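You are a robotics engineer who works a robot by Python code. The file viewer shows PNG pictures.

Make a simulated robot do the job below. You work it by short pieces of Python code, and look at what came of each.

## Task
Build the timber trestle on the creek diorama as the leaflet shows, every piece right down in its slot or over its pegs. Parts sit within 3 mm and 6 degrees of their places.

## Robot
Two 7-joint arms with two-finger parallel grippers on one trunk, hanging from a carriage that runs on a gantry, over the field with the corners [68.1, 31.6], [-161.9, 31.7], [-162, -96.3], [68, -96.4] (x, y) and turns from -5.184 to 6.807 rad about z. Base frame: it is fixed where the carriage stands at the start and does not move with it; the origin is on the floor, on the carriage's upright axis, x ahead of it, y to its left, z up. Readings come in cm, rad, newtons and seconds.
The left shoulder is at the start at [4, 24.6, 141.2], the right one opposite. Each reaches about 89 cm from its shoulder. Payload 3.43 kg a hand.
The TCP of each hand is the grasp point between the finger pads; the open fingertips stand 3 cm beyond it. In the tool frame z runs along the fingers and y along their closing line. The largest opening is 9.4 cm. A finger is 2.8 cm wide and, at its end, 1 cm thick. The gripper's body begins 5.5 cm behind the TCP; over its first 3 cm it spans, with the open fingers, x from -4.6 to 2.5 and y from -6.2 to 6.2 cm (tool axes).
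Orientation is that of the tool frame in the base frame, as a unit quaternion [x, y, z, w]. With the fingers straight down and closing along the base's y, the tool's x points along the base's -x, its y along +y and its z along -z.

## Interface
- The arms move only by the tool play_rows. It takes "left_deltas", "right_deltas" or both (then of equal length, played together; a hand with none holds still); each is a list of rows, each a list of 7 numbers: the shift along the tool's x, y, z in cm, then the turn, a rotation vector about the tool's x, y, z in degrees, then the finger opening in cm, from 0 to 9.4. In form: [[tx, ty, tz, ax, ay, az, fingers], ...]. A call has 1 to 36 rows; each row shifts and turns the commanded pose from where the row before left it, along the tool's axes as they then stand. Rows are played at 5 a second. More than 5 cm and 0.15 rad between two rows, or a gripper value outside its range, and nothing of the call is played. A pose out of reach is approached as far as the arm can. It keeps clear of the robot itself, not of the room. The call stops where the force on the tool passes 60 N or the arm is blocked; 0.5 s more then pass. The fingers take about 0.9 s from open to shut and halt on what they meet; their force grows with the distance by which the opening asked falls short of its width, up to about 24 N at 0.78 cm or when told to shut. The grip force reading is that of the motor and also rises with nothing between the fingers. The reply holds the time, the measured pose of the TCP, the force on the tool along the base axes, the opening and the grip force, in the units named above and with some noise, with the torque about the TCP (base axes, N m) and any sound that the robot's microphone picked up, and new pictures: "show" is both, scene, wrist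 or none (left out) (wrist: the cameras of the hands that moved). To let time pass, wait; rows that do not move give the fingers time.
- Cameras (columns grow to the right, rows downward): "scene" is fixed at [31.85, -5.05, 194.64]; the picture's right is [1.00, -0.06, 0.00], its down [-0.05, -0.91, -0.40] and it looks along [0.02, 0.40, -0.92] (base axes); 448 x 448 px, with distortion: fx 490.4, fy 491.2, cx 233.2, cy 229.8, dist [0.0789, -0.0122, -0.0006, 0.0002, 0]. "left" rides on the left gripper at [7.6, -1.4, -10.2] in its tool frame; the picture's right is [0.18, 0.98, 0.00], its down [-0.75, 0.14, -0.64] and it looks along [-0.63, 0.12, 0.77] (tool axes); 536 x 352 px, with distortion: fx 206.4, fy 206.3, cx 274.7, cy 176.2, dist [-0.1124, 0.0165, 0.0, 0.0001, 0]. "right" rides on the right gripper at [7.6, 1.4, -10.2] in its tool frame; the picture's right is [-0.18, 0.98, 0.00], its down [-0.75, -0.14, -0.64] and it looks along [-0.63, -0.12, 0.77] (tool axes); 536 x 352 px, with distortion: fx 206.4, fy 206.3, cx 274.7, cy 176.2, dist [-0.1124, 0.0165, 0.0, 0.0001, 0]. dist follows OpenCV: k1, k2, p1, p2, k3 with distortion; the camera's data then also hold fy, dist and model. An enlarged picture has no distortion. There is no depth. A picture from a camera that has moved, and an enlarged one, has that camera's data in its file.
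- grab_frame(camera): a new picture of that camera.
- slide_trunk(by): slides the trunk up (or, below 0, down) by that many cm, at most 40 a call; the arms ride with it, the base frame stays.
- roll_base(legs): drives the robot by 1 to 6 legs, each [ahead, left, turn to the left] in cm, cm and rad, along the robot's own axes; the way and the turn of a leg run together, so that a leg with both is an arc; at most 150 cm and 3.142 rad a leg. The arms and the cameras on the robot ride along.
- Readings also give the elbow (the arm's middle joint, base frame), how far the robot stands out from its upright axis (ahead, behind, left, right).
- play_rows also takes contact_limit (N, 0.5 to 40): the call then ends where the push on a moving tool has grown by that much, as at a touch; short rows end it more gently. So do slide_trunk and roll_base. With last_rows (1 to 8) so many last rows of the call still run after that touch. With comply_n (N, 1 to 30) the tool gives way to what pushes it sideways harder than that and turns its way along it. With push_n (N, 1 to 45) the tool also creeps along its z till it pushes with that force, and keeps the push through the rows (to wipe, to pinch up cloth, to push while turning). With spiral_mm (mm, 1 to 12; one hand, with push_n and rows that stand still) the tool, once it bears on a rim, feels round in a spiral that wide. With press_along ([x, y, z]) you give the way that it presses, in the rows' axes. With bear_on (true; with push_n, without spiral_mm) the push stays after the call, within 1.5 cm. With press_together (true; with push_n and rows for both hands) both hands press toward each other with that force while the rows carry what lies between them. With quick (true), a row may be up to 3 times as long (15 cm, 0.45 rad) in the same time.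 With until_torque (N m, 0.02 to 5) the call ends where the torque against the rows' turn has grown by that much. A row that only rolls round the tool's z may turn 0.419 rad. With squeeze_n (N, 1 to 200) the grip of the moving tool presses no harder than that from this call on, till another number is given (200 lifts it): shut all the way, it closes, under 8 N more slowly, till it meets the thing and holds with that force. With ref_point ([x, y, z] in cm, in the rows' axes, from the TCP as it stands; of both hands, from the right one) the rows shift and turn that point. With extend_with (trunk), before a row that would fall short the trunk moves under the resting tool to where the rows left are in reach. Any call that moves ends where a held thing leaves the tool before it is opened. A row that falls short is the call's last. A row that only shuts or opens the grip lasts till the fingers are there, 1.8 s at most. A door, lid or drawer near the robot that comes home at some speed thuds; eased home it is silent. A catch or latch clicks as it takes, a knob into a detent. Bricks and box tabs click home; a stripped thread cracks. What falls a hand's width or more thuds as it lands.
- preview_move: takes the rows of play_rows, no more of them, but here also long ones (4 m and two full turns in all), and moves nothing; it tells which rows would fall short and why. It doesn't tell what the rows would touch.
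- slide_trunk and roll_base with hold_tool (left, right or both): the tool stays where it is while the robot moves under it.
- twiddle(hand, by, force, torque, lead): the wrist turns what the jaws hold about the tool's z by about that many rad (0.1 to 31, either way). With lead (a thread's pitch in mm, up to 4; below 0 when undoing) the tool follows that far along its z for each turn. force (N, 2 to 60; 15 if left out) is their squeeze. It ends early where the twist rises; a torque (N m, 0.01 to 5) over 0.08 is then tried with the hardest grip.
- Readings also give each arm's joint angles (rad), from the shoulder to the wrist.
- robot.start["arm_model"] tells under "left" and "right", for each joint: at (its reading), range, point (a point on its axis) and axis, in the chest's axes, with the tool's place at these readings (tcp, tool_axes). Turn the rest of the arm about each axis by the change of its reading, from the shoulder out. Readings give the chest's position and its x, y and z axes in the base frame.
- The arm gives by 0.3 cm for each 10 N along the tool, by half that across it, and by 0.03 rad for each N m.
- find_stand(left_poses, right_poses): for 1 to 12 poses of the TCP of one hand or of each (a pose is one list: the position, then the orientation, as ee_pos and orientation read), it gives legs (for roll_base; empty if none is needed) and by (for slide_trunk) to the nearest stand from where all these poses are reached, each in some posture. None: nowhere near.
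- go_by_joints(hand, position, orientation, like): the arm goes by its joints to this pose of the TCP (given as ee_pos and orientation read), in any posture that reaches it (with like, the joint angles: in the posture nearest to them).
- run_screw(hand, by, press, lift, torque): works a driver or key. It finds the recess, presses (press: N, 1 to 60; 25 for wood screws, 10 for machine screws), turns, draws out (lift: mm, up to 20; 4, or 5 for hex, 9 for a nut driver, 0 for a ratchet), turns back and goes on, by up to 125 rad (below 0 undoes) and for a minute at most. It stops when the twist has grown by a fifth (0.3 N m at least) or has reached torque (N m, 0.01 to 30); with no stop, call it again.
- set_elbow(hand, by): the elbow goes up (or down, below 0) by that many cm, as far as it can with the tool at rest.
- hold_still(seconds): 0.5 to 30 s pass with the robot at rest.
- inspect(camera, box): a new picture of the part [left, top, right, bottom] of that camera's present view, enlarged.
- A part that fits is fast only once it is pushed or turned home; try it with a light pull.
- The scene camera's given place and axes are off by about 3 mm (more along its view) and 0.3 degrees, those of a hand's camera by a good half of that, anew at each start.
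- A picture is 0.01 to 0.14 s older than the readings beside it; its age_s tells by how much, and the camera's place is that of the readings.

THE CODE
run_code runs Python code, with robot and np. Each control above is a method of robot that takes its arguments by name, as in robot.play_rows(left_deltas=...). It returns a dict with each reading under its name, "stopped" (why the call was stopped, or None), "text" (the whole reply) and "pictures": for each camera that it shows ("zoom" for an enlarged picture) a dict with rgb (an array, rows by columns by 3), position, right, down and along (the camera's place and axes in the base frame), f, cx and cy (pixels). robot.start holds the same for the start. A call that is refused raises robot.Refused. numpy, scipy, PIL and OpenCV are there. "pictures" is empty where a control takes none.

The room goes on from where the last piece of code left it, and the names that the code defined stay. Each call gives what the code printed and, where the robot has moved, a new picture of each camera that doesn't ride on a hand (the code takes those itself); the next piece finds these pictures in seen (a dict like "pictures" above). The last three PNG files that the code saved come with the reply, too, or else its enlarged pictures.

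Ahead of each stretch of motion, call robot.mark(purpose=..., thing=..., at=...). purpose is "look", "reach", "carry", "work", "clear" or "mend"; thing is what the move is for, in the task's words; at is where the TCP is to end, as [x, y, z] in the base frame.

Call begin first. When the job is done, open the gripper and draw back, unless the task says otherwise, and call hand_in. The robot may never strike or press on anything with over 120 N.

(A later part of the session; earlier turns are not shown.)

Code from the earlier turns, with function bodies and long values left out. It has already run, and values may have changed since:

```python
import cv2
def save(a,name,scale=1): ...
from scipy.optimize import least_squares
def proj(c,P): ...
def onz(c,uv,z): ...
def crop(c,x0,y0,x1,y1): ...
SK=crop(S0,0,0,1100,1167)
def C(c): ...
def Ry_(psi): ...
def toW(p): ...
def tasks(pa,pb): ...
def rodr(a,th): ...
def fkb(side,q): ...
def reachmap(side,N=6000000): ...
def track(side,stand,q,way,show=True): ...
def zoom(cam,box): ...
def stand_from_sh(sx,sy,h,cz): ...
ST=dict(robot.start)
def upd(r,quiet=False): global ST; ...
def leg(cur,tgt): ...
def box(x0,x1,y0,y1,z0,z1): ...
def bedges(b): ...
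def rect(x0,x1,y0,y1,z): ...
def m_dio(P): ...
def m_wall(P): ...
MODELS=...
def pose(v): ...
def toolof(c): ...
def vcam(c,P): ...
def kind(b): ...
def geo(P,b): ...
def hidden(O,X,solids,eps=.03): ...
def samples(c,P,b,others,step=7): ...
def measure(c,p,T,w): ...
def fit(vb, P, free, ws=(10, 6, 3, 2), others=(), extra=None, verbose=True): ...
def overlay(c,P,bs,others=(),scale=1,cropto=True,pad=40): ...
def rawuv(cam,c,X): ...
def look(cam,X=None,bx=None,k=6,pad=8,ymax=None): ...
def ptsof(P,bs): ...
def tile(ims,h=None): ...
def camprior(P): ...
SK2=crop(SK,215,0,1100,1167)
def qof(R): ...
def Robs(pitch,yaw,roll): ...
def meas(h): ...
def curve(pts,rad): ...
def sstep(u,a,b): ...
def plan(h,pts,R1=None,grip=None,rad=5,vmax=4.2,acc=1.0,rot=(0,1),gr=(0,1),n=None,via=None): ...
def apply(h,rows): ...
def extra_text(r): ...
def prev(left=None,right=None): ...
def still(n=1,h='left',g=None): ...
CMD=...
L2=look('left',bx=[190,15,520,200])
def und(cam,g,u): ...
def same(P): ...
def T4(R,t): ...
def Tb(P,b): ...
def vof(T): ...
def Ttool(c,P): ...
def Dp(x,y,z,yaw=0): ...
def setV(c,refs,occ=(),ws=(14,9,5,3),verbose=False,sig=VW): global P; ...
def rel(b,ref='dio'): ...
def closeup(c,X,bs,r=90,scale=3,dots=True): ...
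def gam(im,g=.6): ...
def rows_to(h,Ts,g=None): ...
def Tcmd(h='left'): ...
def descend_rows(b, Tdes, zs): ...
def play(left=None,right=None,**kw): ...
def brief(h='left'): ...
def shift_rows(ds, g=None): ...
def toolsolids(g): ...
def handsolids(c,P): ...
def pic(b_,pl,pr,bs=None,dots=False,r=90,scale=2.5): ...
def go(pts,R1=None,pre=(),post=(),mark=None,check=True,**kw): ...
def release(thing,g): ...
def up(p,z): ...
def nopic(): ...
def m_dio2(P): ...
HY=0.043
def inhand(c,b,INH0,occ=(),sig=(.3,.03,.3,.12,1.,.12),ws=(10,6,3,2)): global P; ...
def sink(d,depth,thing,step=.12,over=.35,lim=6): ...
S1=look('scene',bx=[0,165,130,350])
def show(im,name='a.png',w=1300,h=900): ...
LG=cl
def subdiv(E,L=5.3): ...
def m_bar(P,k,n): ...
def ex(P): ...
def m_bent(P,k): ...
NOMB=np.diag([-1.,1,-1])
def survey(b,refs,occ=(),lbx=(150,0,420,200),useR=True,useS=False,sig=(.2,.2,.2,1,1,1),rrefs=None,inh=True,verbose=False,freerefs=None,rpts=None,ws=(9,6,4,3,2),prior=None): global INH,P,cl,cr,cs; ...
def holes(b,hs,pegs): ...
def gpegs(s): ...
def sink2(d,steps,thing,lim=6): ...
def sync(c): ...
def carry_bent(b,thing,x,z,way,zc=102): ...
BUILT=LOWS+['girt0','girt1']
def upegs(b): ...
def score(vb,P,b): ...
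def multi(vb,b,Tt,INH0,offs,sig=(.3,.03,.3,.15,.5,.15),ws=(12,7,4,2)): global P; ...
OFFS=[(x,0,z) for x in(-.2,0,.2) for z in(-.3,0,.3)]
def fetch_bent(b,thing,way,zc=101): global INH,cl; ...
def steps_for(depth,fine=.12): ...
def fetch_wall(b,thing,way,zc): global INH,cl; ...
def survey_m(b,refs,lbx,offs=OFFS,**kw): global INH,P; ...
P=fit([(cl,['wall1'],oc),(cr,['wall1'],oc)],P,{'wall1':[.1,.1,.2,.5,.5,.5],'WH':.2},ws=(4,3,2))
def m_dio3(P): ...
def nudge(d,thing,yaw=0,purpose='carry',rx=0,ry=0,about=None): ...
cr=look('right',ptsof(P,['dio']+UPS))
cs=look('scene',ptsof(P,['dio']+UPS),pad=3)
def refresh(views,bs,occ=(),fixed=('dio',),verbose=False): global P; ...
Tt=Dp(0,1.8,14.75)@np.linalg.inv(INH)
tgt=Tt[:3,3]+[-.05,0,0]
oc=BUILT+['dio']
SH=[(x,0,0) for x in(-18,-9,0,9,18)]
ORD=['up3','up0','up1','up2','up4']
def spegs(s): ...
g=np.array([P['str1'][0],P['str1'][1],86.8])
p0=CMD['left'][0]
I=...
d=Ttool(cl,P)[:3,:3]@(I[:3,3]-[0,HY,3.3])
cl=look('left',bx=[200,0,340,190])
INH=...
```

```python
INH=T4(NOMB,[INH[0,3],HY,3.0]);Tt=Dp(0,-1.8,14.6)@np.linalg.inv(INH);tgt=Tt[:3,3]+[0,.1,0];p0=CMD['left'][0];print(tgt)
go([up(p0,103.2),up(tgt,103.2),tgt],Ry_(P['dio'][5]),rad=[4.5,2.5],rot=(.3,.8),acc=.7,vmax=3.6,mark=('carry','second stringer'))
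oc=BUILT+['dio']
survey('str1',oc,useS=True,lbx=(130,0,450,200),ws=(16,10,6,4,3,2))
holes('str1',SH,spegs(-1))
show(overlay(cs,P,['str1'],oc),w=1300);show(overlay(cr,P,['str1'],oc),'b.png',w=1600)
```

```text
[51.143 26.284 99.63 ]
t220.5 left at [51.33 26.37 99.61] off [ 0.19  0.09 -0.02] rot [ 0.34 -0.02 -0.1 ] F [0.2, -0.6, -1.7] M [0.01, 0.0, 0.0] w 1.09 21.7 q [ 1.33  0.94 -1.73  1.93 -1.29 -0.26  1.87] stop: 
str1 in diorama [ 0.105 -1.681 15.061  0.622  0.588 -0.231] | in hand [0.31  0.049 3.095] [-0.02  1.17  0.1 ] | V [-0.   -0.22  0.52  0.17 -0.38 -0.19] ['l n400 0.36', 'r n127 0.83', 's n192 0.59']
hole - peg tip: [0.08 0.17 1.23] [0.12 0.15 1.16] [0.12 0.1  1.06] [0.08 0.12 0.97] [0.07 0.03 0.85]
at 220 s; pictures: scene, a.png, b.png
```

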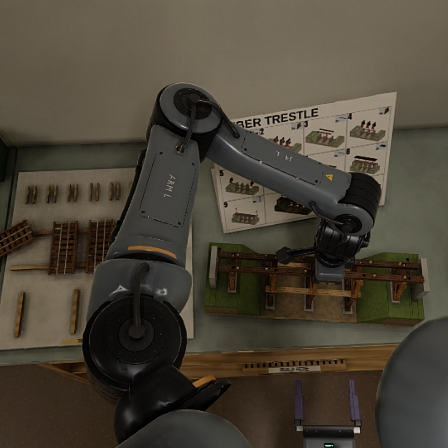

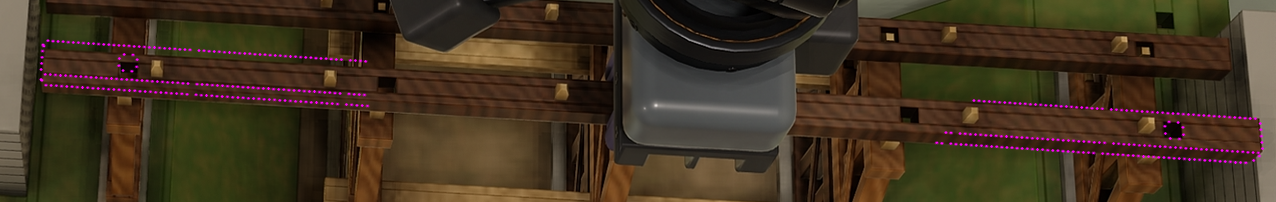

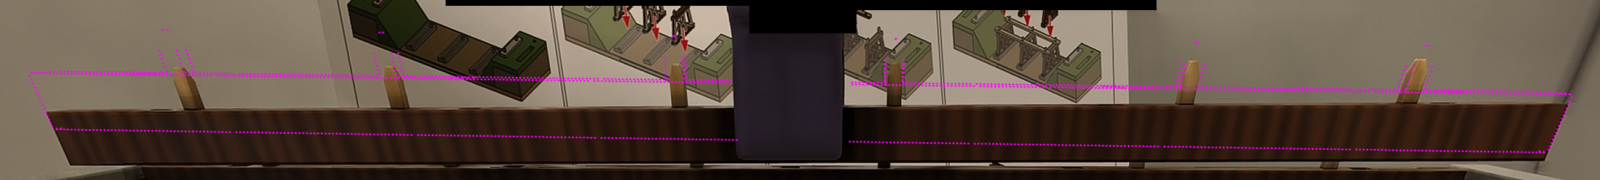

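```python
def setVm(c,refs,occ=()):
    global P
    k='V'+c['id'];res_=[]
    for o in [(0,0,0)]+[tuple(.1*np.array(s)) for s in((1,1,-1),(-1,1,1),(1,-1,1),(-1,-1,-1))]:
        Pm=dict(P);Pm[k]=np.r_[o,0,0,0.]
        Pm=fit([(c,refs,occ)],Pm,{k:[.12,.12,.12,.12,.12,.12]},ws=(10,6,4,2),verbose=False)
        sc_=[];n=[]
        for b in refs:
            ei=samples(c,Pm,b,list(refs)+list(occ))[0]
            if len(ei): sc_.append(score([(c,list(refs)+list(occ))],Pm,b));n.append(np.sqrt(len(ei)))
        res_.append((np.average(sc_,weights=n),Pm[k]))
    res_.sort(key=lambda x:-x[0]);P[k]=res_[0][1];print('V',np.round([r[0] for r in res_],2),P[k].round(2))
P['str1']=vof(Dp(0,-1.75,14.55))
setVm(cl,oc,['str1'])
xs=[s@Ttool(cl,P)[:3,:3].T+Ttool(cl,P)[:3,3] for s in toolsolids(cl['grip'])];cr['xs']=xs
setVm(cr,oc,['str1'])
INH=multi([(cl,oc),(cr,oc),(cs,oc)],'str1',Ttool(cl,P),T4(NOMB,[.1,HY,3.05]),OFFS,sig=(.3,.03,.3,.3,.5,.15));print(rel('str1'))
holes('str1',SH,spegs(-1))
show(overlay(cs,P,['str1'],oc),w=1300);show(overlay(cr,P,['str1','str0'],oc),'b.png',w=1600)
```

```text
V [0.5  0.34 0.31 0.25 0.23] [-0.15 -0.15 -0.11 -0.05  0.2  -0.12]
V [0.73 0.73 0.73 0.73 0.73] [-0.01 -0.04 -0.02 -0.06 -0.06 -0.08]
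str1 multi: scores [0.7  0.7  0.7  0.69 0.69 0.68 0.42 0.42 0.38] in hand [0.103 0.058 2.976] [ 0.14 -0.24 -0.  ]
[ 0.125 -1.634 14.552  0.169 -0.265 -0.066]
hole - peg tip: [0.1  0.17 0.45] [0.14 0.17 0.51] [0.14 0.15 0.55] [0.1  0.2  0.59] [0.1  0.13 0.61]
at 220 s; pictures: a.png, b.png
```

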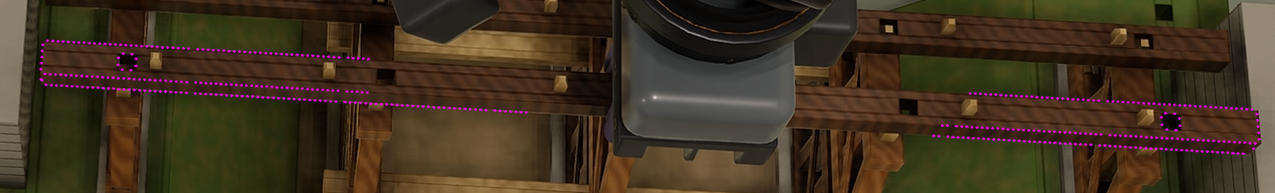

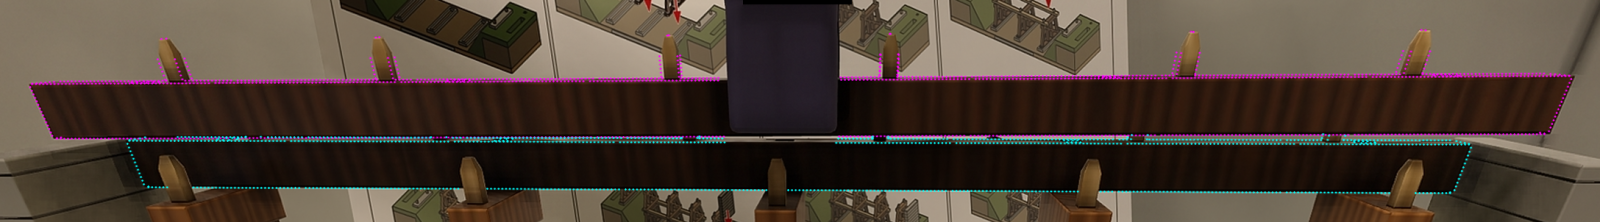

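```python
def survey2(b,refs,lbx,useS=True,offs=((0,0,0),),sig=(.15,.05,.15,.3,.5,.2)):
    global P,INH,cl,cr,cs
    cl=look('left',bx=list(lbx));P[b]=vof(Ttool(cl,P)@INH);setVm(cl,refs,[b]);T=Ttool(cl,P);P[b]=vof(T@INH)
    xs=[s@T[:3,:3].T+T[:3,3] for s in toolsolids(cl['grip'])]
    cr=look('right',ptsof(P,['dio',b]));cr['xs']=xs;setV(cr,refs,[b],ws=(9,5,3,2));vb=[(cl,refs),(cr,refs)]
    if useS:
        cs=look('scene',ptsof(P,['dio',b]),pad=3);cs['xs']=xs+[box(-5.5,5.5,-6,6,-35,-8)@T[:3,:3].T+T[:3,3],box(0,10.5,-4,2,-15,-7.5)@T[:3,:3].T+T[:3,3]];vb.append((cs,refs))
    INH=multi(vb,b,T,INH,offs,sig=sig);print(b,'in diorama',rel(b))
nudge((-.11,-.14,-.27),'second stringer')
survey2('str1',oc,(130,0,450,200));o=holes('str1',SH,spegs(-1))
if np.abs(o[:,:2]).max()<.13:
    m=o.mean(0);sink2((-.7*m[0],-.7*m[1]),[.1,.12,.12,.15,.2,.2,.15,.12,.12,.12,.12,.12,.12],'second stringer')
    survey2('str1',oc,(130,0,450,200));o=holes('str1',SH,spegs(-1))
show(overlay(cr,P,['str1']+ORD,oc),w=1700)
```

```text
t221.1 left at [51.17 26.08 99.47] off [ 0.15 -0.08  0.11] rot [ 0.34 -0.02 -0.1 ] F [0.6, 0.0, -1.0] M [0.0, -0.02, -0.02] w 1.09 21.2 q [ 1.33  0.94 -1.73  1.93 -1.29 -0.26  1.87] stop: 
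V [0.63 0.53 0.51 0.35 0.27] [-0.07 -0.14  0.07  0.15 -0.15  0.01]
str1 multi: scores [0.55] in hand [0.054 0.058 3.061] [0.07 0.09 0.06]
str1 in diorama [-0.03  -1.817 14.384  0.239 -0.291 -0.089]
hole - peg tip: [-0.06 -0.01  0.28] [-0.01 -0.01  0.34] [-0.01 -0.04  0.38] [-0.06  0.01  0.43] [-0.06 -0.06  0.45]
t224.3 left at [51.19 26.08 98.11] off [ 0.14 -0.09  0.  ] rot [ 0.36  0.21 -0.1 ] F [0.6, 0.3, 0.8] M [0.03, 0.15, 0.02] w 1.09 21.7 q [ 1.3   0.93 -1.74  1.91 -1.26 -0.28  1.85] stop: stopped in row 13 (left hand): the force on the tool changed by as much as was asked; the 
V [0.64 0.55 0.53 0.51 0.51] [-0.01  0.02 -0.01 -0.21 -0.09 -0.03]
str1 multi: scores [0.69] in hand [0.053 0.051 3.132] [-0.29  0.03  0.08]
str1 in diorama [-0.05  -1.803 12.938  0.108 -0.019 -0.136]
hole - peg tip: [-0.08  0.02 -1.08] [-0.03  0.01 -1.06] [-0.04 -0.02 -1.06] [-0.08  0.02 -1.06] [-0.08 -0.06 -1.08]
at 224 s; pictures: scene, a.png
```

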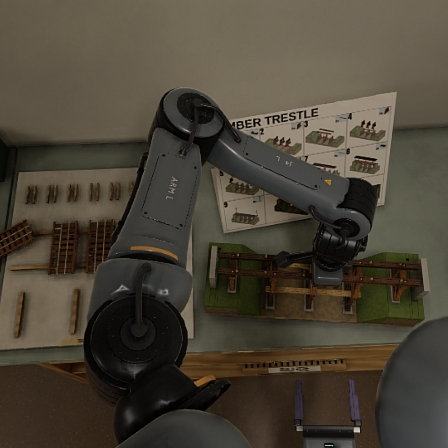

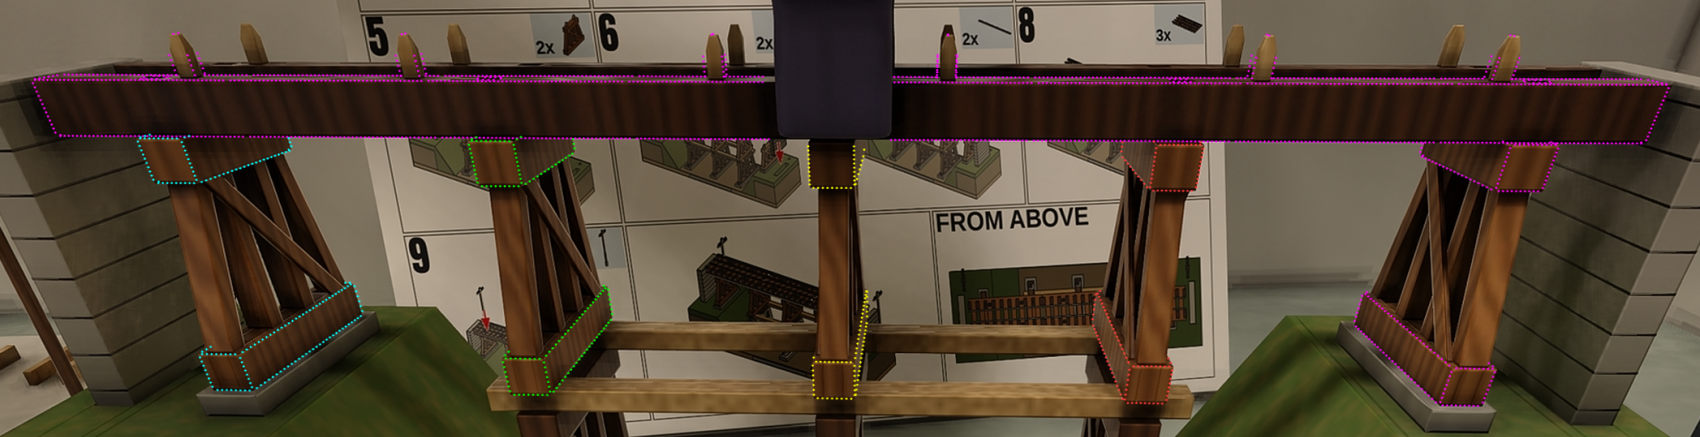

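```python
def m_deck(P):
    tw,tl,th,gi,go_,gh,dl,ry,rw,rh,hw=[P['D'+k] for k in 'tw tl th gi go gh l ry rw rh hw'.split()];E=[];S=[]
    for i in range(-4,5):
        w=P['Dtw2'] if abs(i)==2 else tw
        b=box(i*P['Dp']-w,i*P['Dp']+w,-tl,tl,0,th);E+=bedges(b);S.append(b)
    for s in(-1,1):
        for b in(box(-dl,dl,s*gi,s*go_,th,th+gh),box(-dl,dl,s*ry-rw,s*ry+rw,th,th+rh)):
            S.append(b)
            for a_,b_ in bedges(b):
                m=3 if abs(a_[0]-b_[0])>1 else 1
                if m==1 or a_[2]>th+.01 or abs(abs(a_[1])-go_)<1e-6: E+=[(a_+(b_-a_)*i/m,a_+(b_-a_)*(i+1)/m) for i in range(m)]
        for t in(-1,1): E+=rect(3*t-hw,3*t+hw,1.8*s-hw,1.8*s+hw,th)
    return E,S
MODELS['deck']=m_deck
P.update(Dtw=.5,Dtw2=.55,Dp=1.5,Dtl=3.,Dth=.5,Dgi=2.45,Dgo=2.9,Dgh=.4,Dl=6.9,Dry=.9,Drw=.1,Drh=.35,Dhw=.29)
K=vcam(SK2,P);KK=vcam(crop(SK,0,0,1100,1167),P)
hs=np.array([onz(KK,u,82.2) for u in [(403,477),(490,474),(393,613),(483,609)]]);print(hs)
P['deck2']=np.r_[hs.mean(0)[:2],81.7,0,0,90];P['deck1']=P['deck2']-[8.8,0,0,0,0,0]
SKd=crop(SK,130,370,560,730);SKd['id']='skd'
show(tile([overlay(SKd,P,['deck1','deck2'],scale=2.5),overlay(LG,P,['deck2'])],800),w=1700)
```

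```text
[[-0.564 44.159 82.2  ]
 [ 3.039 44.108 82.2  ]
 [-0.603 38.145 82.2  ]
 [ 3.05  38.13  82.2  ]]
at 224 s; pictures: a.png
```

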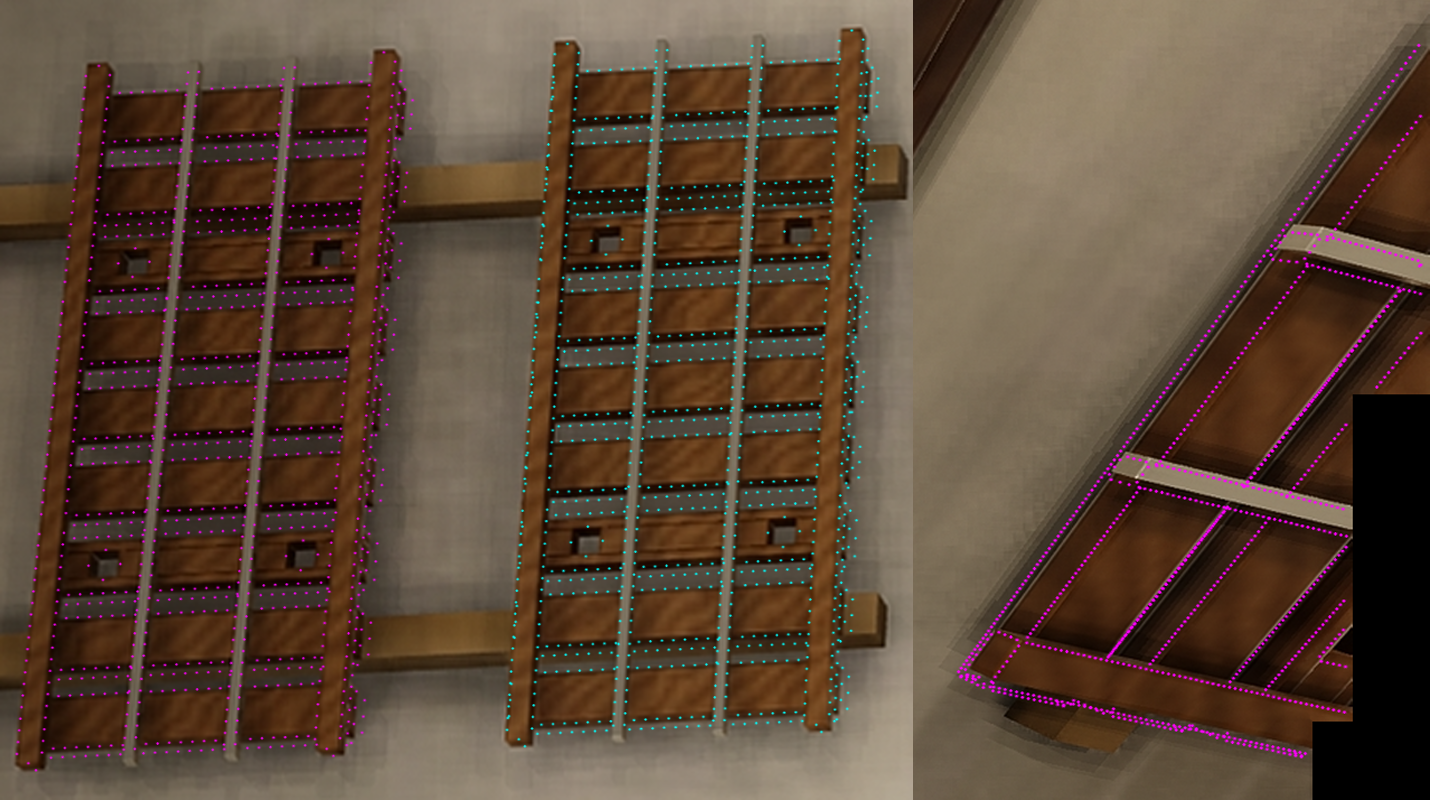

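```python
P.update(Dtl=2.9,Dth=.6,Dgh=.35,Drh=.3,Dgi=2.45)
S1d=crop(S1,260,300,640,680);S1d['id']='s1d'
P=fit([(SKd,['deck1','deck2']),(LG,['deck2']),(S1d,['deck1','deck2'])],P,{'deck1':[.2,.2,.05,0,0,.5],'deck2':[.2,.2,.05,0,0,.5],**{'D'+k:.1 for k in 'tw tw2 tl th gi go gh l ry rw rh hw'.split()},'Dp':.02},ws=(6,4,3,2,2))
# askew panel: guard-rail end corners and holes in the scene mosaic (shown at 1.2x)
c=vcam(S1,P);top=P['Dth']+P['Dgh']
ob=[((6.9,P['Dgo'],top),(184,389)),((6.9,-P['Dgo'],top),(240,521)),((3,1.8,P['Dth']),(99,470)),((3,-1.8,P['Dth']),(133,554)),((6.9,.9,top),(206,436)),((6.9,-.9,top),(222,478))]
def f(v):
    R,t=pose(v);return np.r_[np.concatenate([proj(c,R@np.array(a)+t)-(np.array(u)+.5)/1.2+.5 for a,u in ob]),(v[2]-81.3)/.5,v[3]/5,v[4]/8]
s=least_squares(f,[-21,43,81.3,0,-5,25]);print(s.x,np.abs(s.fun).max());P['deck0']=s.x.copy()
S1e=crop(S1,0,280,260,600);S1e['id']='s1e'
L2w=L2
P=fit([(S1e,['deck0']),(L2,['deck0'],[])],P,{'deck0':[.5,.5,.5,5,5,3]},ws=(8,5,3,2))
show(tile([overlay(S1e,P,['deck0'],scale=2.5,cropto=False),overlay(SKd,P,['deck1','deck2'],scale=2.5)],700),w=1500)
g=dict(L2);save(gam(cv2.resize(L2['raw'][140:220,165:300],None,fx=6,fy=6,interpolation=cv2.INTER_CUBIC)),'b.png')
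```

```text
skd/deck1 n807 med0.14 in94%  skd/deck2 n836 med0.25 in95%  l37/deck2 n584 med0.18 in92%  s1d/deck1 n795 med0.25 in93%  s1d/deck2 n551 med0.29 in91%
  deck1 [-7.586 41.161 81.721  0.     0.    89.964] +- [0.015 0.018 0.042 0.032]
  deck2 [ 1.186 41.159 81.732  0.     0.    89.882] +- [0.003 0.005 0.007 0.023]
  Dtw 0.451(0.002), Dtw2 0.453(0.004), Dtl 2.908(0.006), Dth 0.471(0.005), Dgi 2.496(0.004), Dgo 2.892(0.003), Dgh 0.396(0.008), Dl 6.923(0.005), Dry 0.911(0.001), Drw 0.089(0.001), Drh 0.280(0.007), Dhw 0.257(0.005), Dp 1.497(0.001)
[-22.162  43.59   80.886  -0.388  -5.061  25.645] 1.5527953738411497
s1e/deck0 n456 med0.26 in94%  l6/deck0 n194 med0.99 in51%
  deck0 [-22.188  43.711  80.406   0.652  -9.906  25.116] +- [0.008 0.014 0.021 0.206 0.198 0.126]
at 224 s; pictures: a.png, b.png
```

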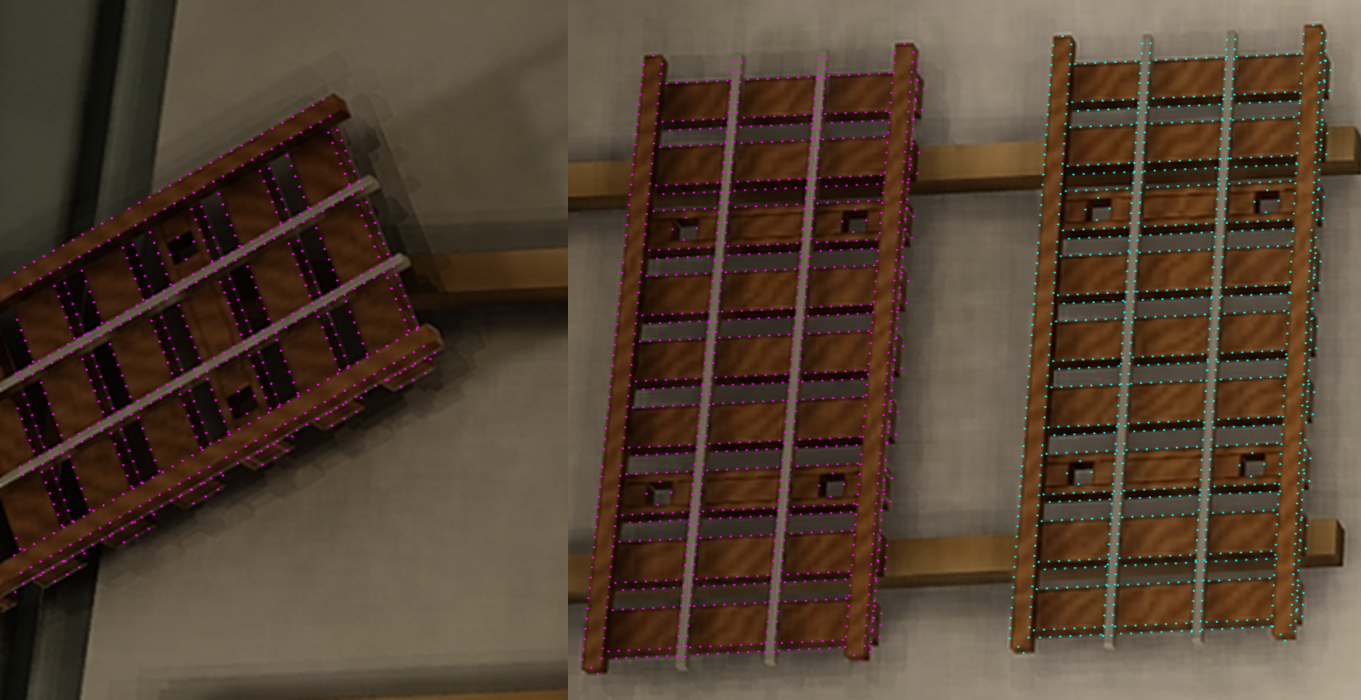

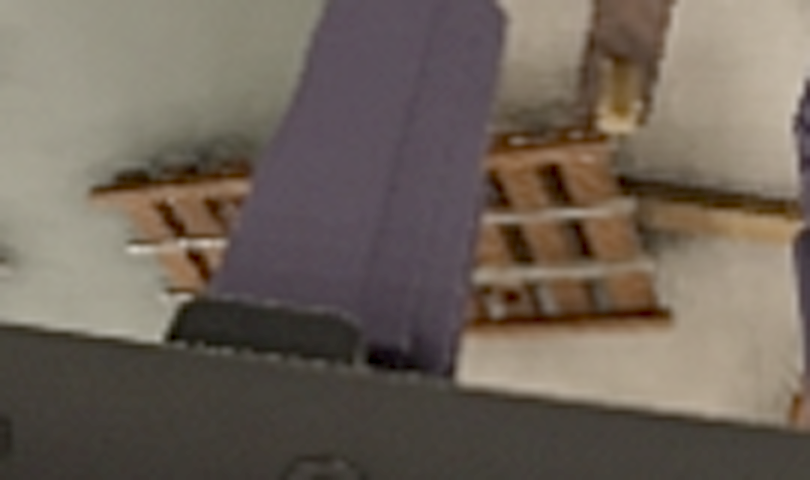

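```python
sync(cl);release('second stringer',2.4);P['str1']=vof(Dp(-.03,-1.8,12.93));BUILT.append('str1');nopic()
P.update(Dth=.5,Dgh=.4,Drh=.28,Dtw=.45,Dtw2=.45,Dp=1.5,Dtl=2.9,Dgo=2.9,Dgi=2.5,Dry=.91,Dhw=.28)
for b in('deck1','deck2'): P[b][2]=81.7
def fetch_deck(b,thing,way,zc):
    global INH,cl
    g=np.r_[P[b][:2],84.25]+[-.12,-.1,0];p0=CMD['left'][0]
    go([up(p0,zc)]+way+[up(g,96),g],Ry_(-90),grip=7.3,gr=(.1,.6),rad=[2.5]+[10]*len(way)+[6],rot=(.12,.8),post=[5.],mark=('reach',thing))
    cl=look('left',ptsof(P,[b]),pad=10);P['V'+cl['id']]=np.zeros(6)
    I0=np.linalg.inv(Ttool(cl,P))@Tb(P,b);N_=np.round(I0[:3,:3])
    INH=multi([(cl,[])],b,Ttool(cl,P),T4(N_,[I0[0,3],HY,I0[2,3]]),[(x,0,z) for x in(-.15,0,.15) for z in(-.15,.15)],sig=(.3,.05,.3,.3,.3,.3))
    show(overlay(cl,P,[b]),h=600)
    assert 5.5<ST['left_grip_width']<5.95
fetch_deck('deck2','first deck panel',[(20,32,102)],103)
```

```text
TEXT: left_mean force: [-0.06, 0.65, -0.18] | right_mean force: [0.07, -0.04, -0.03]
t225.1 left at [51.16 26.03 98.1 ] off [ 0.14 -0.15 -0.  ] rot [ 0.36  0.21 -0.1 ] F [0.7, -0.2, 0.3] M [0.0, 0.02, 0.02] w 2.4 0.0 q [ 1.3   0.93 -1.74  1.91 -1.26 -0.28  1.86] stop: 
t231.2 left at [ 1.35 41.24 84.26] off [0.28 0.18 0.01] rot [ 0.32  0.32 -0.16] F [0.4, 0.4, -0.3] M [-0.03, -0.01, 0.02] w 5.78 18.4 q [ 1.15  1.64 -2.58  1.48 -0.15  0.11 -0.63] stop: 
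deck2 multi: scores [0.67 0.67 0.65 0.4  0.4  0.37] in hand [-0.227  0.054  2.637] [-0.18 -0.19  0.3 ]
at 231 s; pictures: scene, a.png
```

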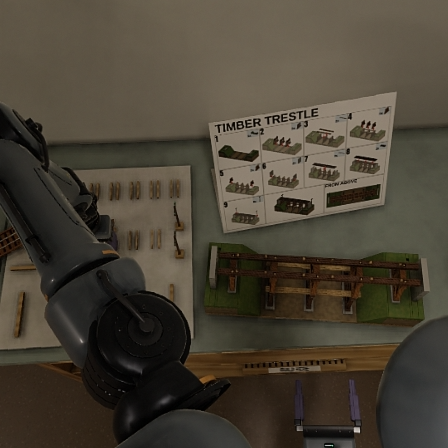

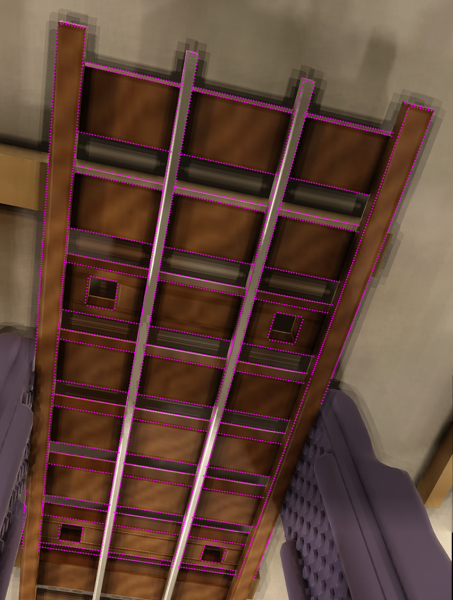

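```python
def carry_deck(b,thing,x,way,zc=103,bias=(-.05,.05,0)):
    global INH
    N_=np.round(INH[:3,:3]);I=T4(N_,INH[:3,3]);yaw=180 if N_[0,0]>0 else 0
    Tt=Dp(x,0,15.6,yaw)@np.linalg.inv(I);tgt=Tt[:3,3]+bias;p0=CMD['left'][0];print(tgt,Tt[:3,0])
    go([up(p0,zc)]+way+[up(tgt,zc+.5),tgt],Ry_(P['dio'][5]),rad=[6]+[10]*len(way)+[2.5],rot=(.2,.8),mark=('carry',thing))
def dholes(b,x):
    Di=np.linalg.inv(Tb(P,'dio'));H=np.array([(Di@Tb(P,b)@[i*3,j*1.8,0,1])[:3] for i in(-1,1) for j in(-1,1)])
    G=np.array([(Di@Tb(P,s)@[x+i*3,0,P['Sh']+P['Sph'],1])[:3] for i in(-1,1) for s in('str1','str0')])
    o=np.array([H[np.argmin(np.linalg.norm(H-g,axis=1))]-g for g in G]);print('hole - peg tip:',' '.join(str(v.round(2)) for v in o));return o
carry_deck('deck2','first deck panel',14,[(20,31,103)])
oc=BUILT+['dio']
survey2('deck2',oc,(100,0,450,200),offs=[(0,0,0),(.1,0,.1),(-.1,0,-.1)]);o=dholes('deck2',14)
show(tile([overlay(cl,P,['deck2','str0','str1'],oc),overlay(cr,P,['deck2'],oc)[:,:]],500),w=1700,h=500)
```

```text
[ 64.819  26.487 100.267] [-0.994  0.112  0.   ]
t236.9 left at [ 65.01  26.39 100.17] off [ 0.19 -0.1  -0.1 ] rot [ 0.24  0.1  -0.1 ] F [0.8, -0.8, 0.3] M [0.02, 0.03, 0.0] w 5.76 24.0 q [ 1.49  0.55 -1.89  1.46 -1.21 -0.04  1.83] stop: 
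V [0.51 0.46 0.45 0.43 0.24] [-0.07 -0.04  0.1  -0.12 -0.04  0.07]
deck2 multi: scores [0.45 0.43 0.35] in hand [-0.28   0.081  2.767] [-0.7  -0.33 -0.12]
deck2 in diorama [ 14.073  -0.02   15.549  -0.961   0.455 179.697]
hole - peg tip: [ 0.09 -0.    0.46] [ 0.06 -0.02  0.52] [ 0.09 -0.04  0.51] [ 0.06 -0.06  0.57]
at 237 s; pictures: scene, a.png
```

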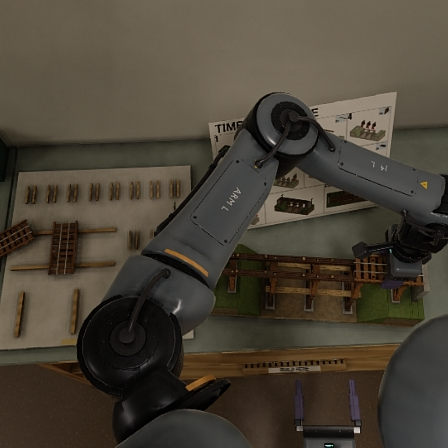

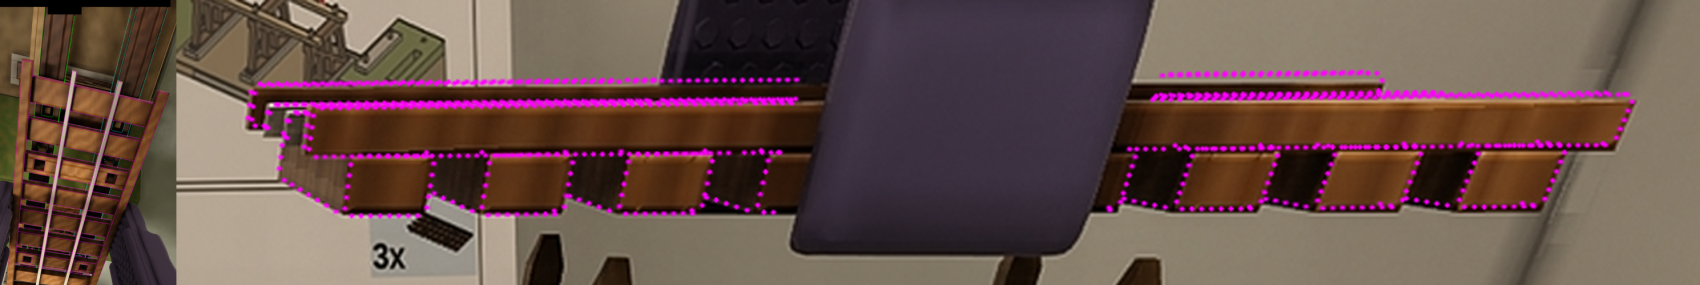

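```python
sink2((-.06,.03),[.15,.15,.15,.15,.2,.2,.15,.12,.12,.12,.12,.12],'first deck panel')
survey2('deck2',oc,(100,0,450,200),offs=[(0,0,0),(.05,0,-.1)]);o=dholes('deck2',14)
show(overlay(cl,P,['deck2'],oc),h=600);show(overlay(cr,P,['deck2'],oc),'b.png',w=1300)
```

```text
t239.8 left at [64.91 26.39 98.91] off [ 0.15 -0.13  0.  ] rot [ 0.02  0.34 -0.22] F [0.3, -0.6, 1.1] M [-0.04, 0.07, 0.06] w 5.76 23.7 q [ 1.46  0.54 -1.89  1.44 -1.19 -0.04  1.81] stop: stopped in row 12 (left hand): the force on the tool changed by as much as was asked; the 
V [0.53 0.53 0.47 0.46 0.3 ] [-0.04  0.06  0.04 -0.22 -0.01  0.15]
deck2 multi: scores [0.6  0.57] in hand [-0.252  0.059  2.679] [0.42 0.14 0.04]
deck2 in diorama [ 13.91   -0.012  14.178  -0.349   0.195 179.721]
hole - peg tip: [-0.07  0.   -0.88] [-0.1  -0.02 -0.86] [-0.07 -0.03 -0.86] [-0.1  -0.05 -0.84]
at 240 s; pictures: scene, a.png, b.png
```

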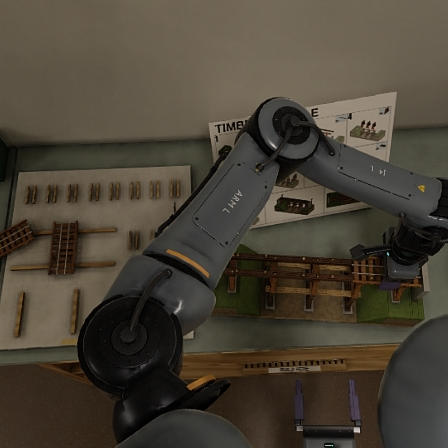

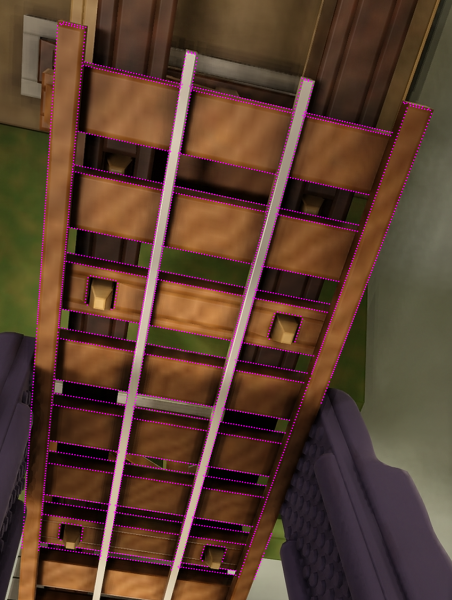

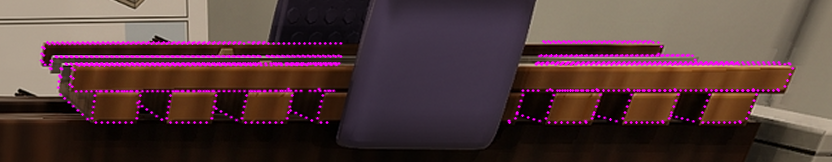

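```python
sync(cl);release('first deck panel',7.3);P['deck2']=vof(Dp(13.96,0,14.14,180));BUILT.append('deck2')
fetch_deck('deck1','second deck panel',[(20,32,102.5)],103.5)
carry_deck('deck1','second deck panel',0,[(20,31,103)],bias=(-.1,.05,.1))
oc=BUILT+['dio']
survey2('deck1',oc,(100,0,450,200),offs=[(0,0,0),(.1,0,.1),(-.1,0,-.1)]);o=dholes('deck1',0)
show(overlay(cl,P,['deck1','str0','str1'],oc),h=600);show(overlay(cr,P,['deck1','deck2'],oc),'b.png',w=1500)
```

```text
TEXT: left_mean force: [-0.26, 0.1, 0.34] | right_mean force: [-0.03, -0.17, -0.13]
t240.7 left at [64.91 26.38 98.9 ] off [ 0.15 -0.1   0.01] rot [ 0.02  0.34 -0.22] F [0.1, 0.6, 0.0] M [0.0, -0.02, 0.04] w 7.27 0.1 q [ 1.46  0.54 -1.89  1.44 -1.19 -0.04  1.81] stop: 
t246.8 left at [-7.55 41.21 84.36] off [0.16 0.15 0.11] rot [ 0.08  0.24 -0.16] F [0.3, 0.3, 0.0] M [0.01, 0.02, 0.01] w 5.76 19.2 q [ 2.06  2.27 -2.56  1.16 -0.9  -0.06 -1.53] stop: 
deck1 multi: scores [0.7  0.7  0.69 0.54 0.43 0.4 ] in hand [-0.233  0.054  2.771] [-0.03  0.06 -0.03]
[ 50.851  28.056 100.501] [-0.994  0.112  0.   ]
t252.7 left at [ 51.01  28.03 100.58] off [ 0.16 -0.03  0.08] rot [ 0.12  0.11 -0.45] F [-0.1, 0.1, 0.0] M [0.01, -0.01, 0.01] w 5.77 19.4 q [ 1.56  0.93 -2.01  1.92 -1.15 -0.16  1.86] stop: 
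V [0.62 0.56 0.41 0.38 0.23] [-0.09 -0.08  0.   -0.19  0.01 -0.16]
deck1 multi: scores [0.62 0.62 0.62] in hand [-0.251  0.063  2.828] [-0.34 -0.06 -0.03]
deck1 in diorama [ -0.029   0.125  15.798  -0.298  -0.035 179.609]
hole - peg tip: [-0.01  0.15  0.76] [-0.04  0.13  0.77] [-0.01  0.1   0.75] [-0.04  0.08  0.77]
at 253 s; pictures: scene, a.png, b.png
```

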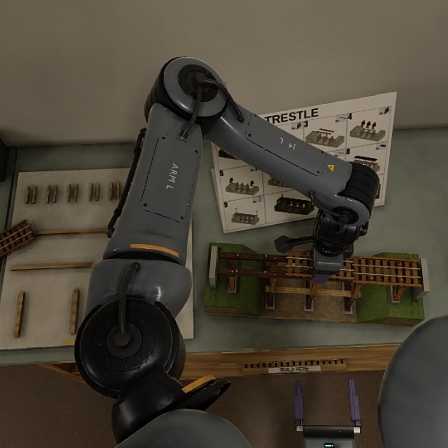

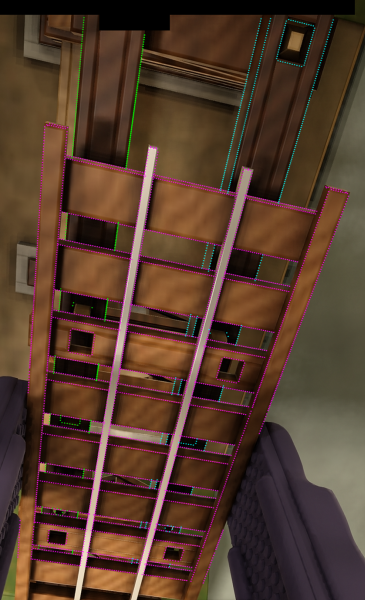

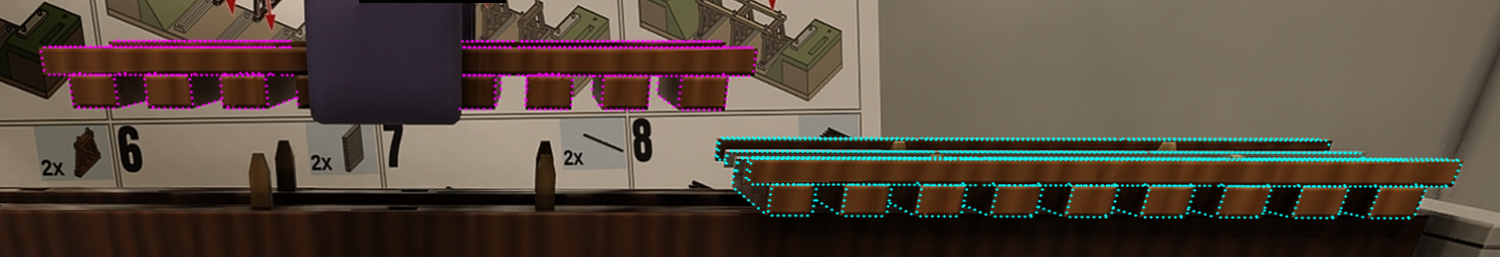

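```python
sink2((0,-.1),[.2,.2,.15,.15,.15,.2,.2,.15,.12,.12,.12,.12,.12],'second deck panel')
survey2('deck1',oc,(100,0,450,200),offs=[(0,0,0),(.05,0,-.1)]);o=dholes('deck1',0)
show(overlay(cl,P,['deck1'],oc),h=500);show(overlay(cr,P,['deck1','deck2'],oc),'b.png',w=1500)
def Pq(p,R): return [*map(float,p),*map(float,qof(R))]
Rg=Ry_(25.1)
print(robot.find_stand(left_poses=[Pq((-22.2,43.7,84),Rg),Pq((-22.2,43.7,100),Rg),Pq((37,29.6,99),Ry_(-6.4))])['text'])
print(ST['robot x, y, heading'],ST['chest position'])
```

```text
t254.6 left at [50.88 28.   99.9 ] off [0.04 0.04 0.  ] rot [ 0.12  0.11 -0.45] F [-0.4, -0.6, 1.2] M [-0.04, 0.02, 0.03] w 5.77 19.1 q [ 1.54  0.93 -2.01  1.92 -1.14 -0.17  1.85] stop: stopped in row 7 (left hand): the force on the tool changed by as much as was asked; the c
V [0.58 0.56 0.55 0.41 0.31] [-0.09 -0.01 -0.01 -0.19 -0.08 -0.03]
deck1 multi: scores [0.58 0.58] in hand [-0.25   0.068  2.835] [-0.42  0.    0.01]
deck1 in diorama [ -0.192   0.018  15.074  -0.746  -0.025 179.59 ]
hole - peg tip: [-0.17  0.04  0.02] [-0.2   0.02  0.06] [-0.18 -0.    0.01] [-0.2  -0.02  0.06]
legs: [[0.0, 7.5, 0.0]]
by: -20.0
[31.09, -18.22, 0.547] [31.02, -18.38, 140.87]
at 255 s; pictures: scene, a.png, b.png
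```

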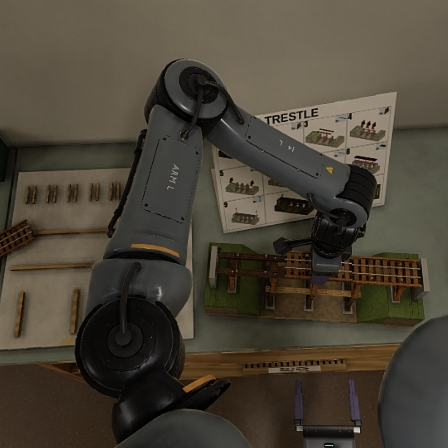

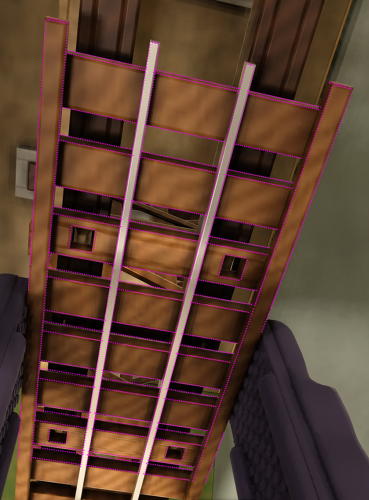

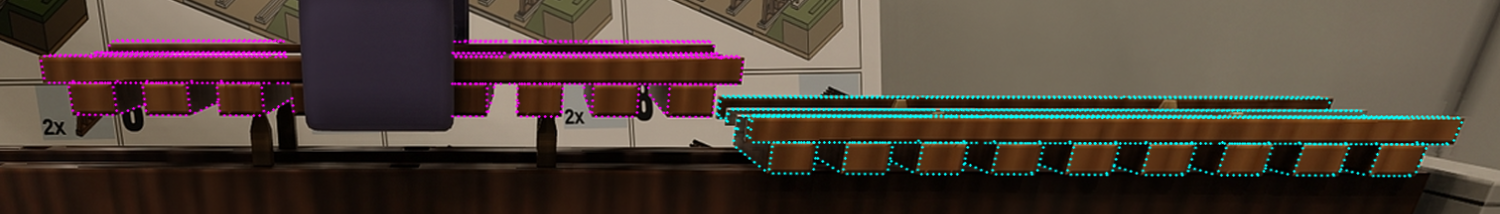

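```python
rows=shift_rows([(0.03,0,.12),(.12,0,0)]);robot.mark(purpose='mend',thing='second deck panel',at=[round(float(v),2) for v in apply('left',rows)[0]]);play(rows)
survey2('deck1',oc,(100,0,450,200),offs=[(0,0,0),(.05,0,-.1)]);o=dholes('deck1',0);m=o.mean(0)
if np.abs(o[:,:2]).max()<.13:
    sink2((-.6*m[0],-.6*m[1]),[.1,.12,.12,.15,.2,.15,.12,.12,.12,.12,.12],'second deck panel')
    survey2('deck1',oc,(100,0,450,200),offs=[(0,0,0),(.05,0,-.1)]);o=dholes('deck1',0)
show(overlay(cl,P,['deck1'],oc),h=500);show(overlay(cr,P,['deck1','deck2'],oc),'b.png',w=1500)
```

```text
t255.2 left at [ 51.01  27.95 100.06] off [0.02 0.01 0.04] rot [ 0.12  0.11 -0.45] F [0.1, -0.3, 0.3] M [0.0, -0.03, 0.01] w 5.77 19.8 q [ 1.55  0.93 -2.01  1.92 -1.14 -0.17  1.86] stop: 
V [0.6  0.54 0.44 0.42 0.33] [-0.09  0.06 -0.04 -0.09 -0.15 -0.05]
deck1 multi: scores [0.52 0.52] in hand [-0.272  0.073  2.856] [ 0.42 -0.22  0.08]
deck1 in diorama [ -0.102   0.019  15.172  -0.365   0.29  179.516]
hole - peg tip: [-0.09  0.04  0.11] [-0.11  0.02  0.13] [-0.09 -0.01  0.14] [-0.11 -0.03  0.16]
t257.8 left at [51.23 27.91 98.95] off [ 0.18 -0.02  0.  ] rot [ 0.12  0.11 -0.45] F [-1.3, -0.7, 0.1] M [0.01, 0.0, -0.03] w 5.77 19.7 q [ 1.52  0.92 -2.01  1.9  -1.12 -0.18  1.84] stop: stopped in row 11 (left hand): the force on the tool changed by as much as was asked; the 
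V [0.65 0.56 0.55 0.53 0.34] [-0.01  0.03  0.08 -0.2  -0.07 -0.07]
deck1 multi: scores [0.59 0.55] in hand [-0.247  0.058  2.818] [ 0.49  0.13 -0.03]
deck1 in diorama [  0.04   -0.017  14.179   0.169   0.053 179.552]
hole - peg tip: [ 0.06  0.01 -0.85] [ 0.03 -0.01 -0.86] [ 0.06 -0.04 -0.85] [ 0.03 -0.06 -0.86]
at 258 s; pictures: scene, a.png, b.png
```

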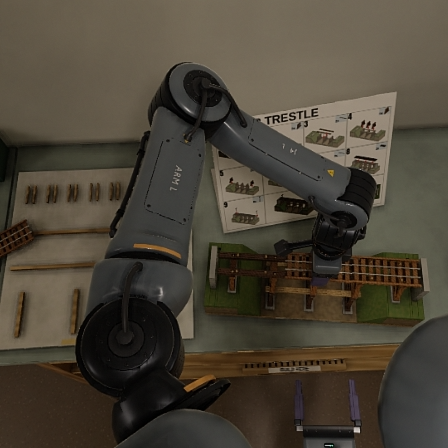

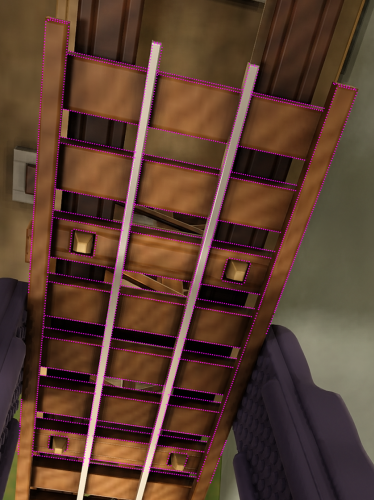

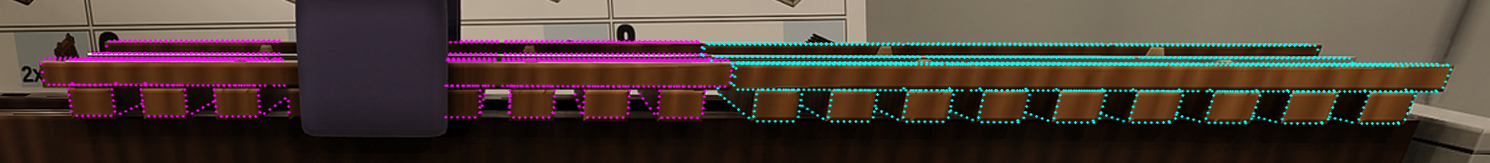

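```python
sync(cl);release('second deck panel',7.3);P['deck1']=vof(Dp(0.0,-.01,14.14,179.7));BUILT.append('deck1')
P['deck0']=np.array([-22.17,43.6,80.95,0,-7,25.3])
Rg=pose(P['deck0'])[0]@NOMB;gh=Tb(P,'deck0')@[0.8,0,8.5,1];print(gh)
p0=CMD['left'][0]
go([up(p0,103.5),(22,31,103),gh[:3]+[22,0,8],gh[:3]+[22,0,0]],Rg,grip=7.8,rad=[2.5,10,6],rot=(.15,.85),mark=('reach','third deck panel'))
cur=np.array([31.02,-18.33,.549]);lg=leg(cur,cur+[-22,0,0])
robot.mark(purpose='reach',thing='third deck panel',at=[round(float(v),2) for v in gh[:3]])
r=upd(robot.roll_base(legs=[lg]));print(r['stopped'],ST['chest position'],ST['robot x, y, heading'])
for h in('left','right'): CMD[h]=meas(h)
brief('left');brief('right')
cl=look('left',bx=[130,0,420,200]);P['V'+cl['id']]=np.zeros(6)
show(overlay(cl,P,['deck0'],cropto=False),h=800)
```

```text
TEXT: left_mean force: [-0.09, 0.3, -0.14] | right_mean force: [-0.2, -0.24, -0.24]
t258.6 left at [51.08 27.84 98.93] off [ 0.07 -0.12 -0.1 ] rot [ 0.12  0.11 -0.45] F [-0.6, 1.0, -0.3] M [-0.01, 0.03, -0.03] w 7.27 0.0 q [ 1.52  0.92 -2.01  1.9  -1.12 -0.18  1.85] stop: 
[-22.389  43.497  89.484   1.   ]
t262.8 left at [-0.26 43.75 89.54] off [0.13 0.25 0.06] rot [ 0.13  0.34 -0.3 ] F [-1.0, 0.5, -0.2] M [0.03, -0.01, 0.0] w 7.75 0.2 q [ 1.79  2.15 -2.48  1.43 -0.75  0.05  0.78] stop: 
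None [9.84, -18.2, 141.22] [9.9, -18.55, 0.55]
t264.7 left at [-21.3   43.71  89.54] off [0. 0. 0.] rot [0. 0. 0.] F [0.2, -0.6, -0.8] M [0.01, -0.04, -0.04] w 7.75 0.1 q [ 1.79  2.15 -2.48  1.43 -0.75  0.05  0.78] stop: 
t264.7 right at [29.39  2.91 90.78] off [0. 0. 0.] rot [0. 0. 0.] F [0.0, -0.9, -0.5] M [0.02, 0.0, -0.03] w 9.4 0.0 q [ 0.4   0.4  -1.95  1.48  0.93  0.12 -2.71] stop:
at 265 s; pictures: scene, a.png
```

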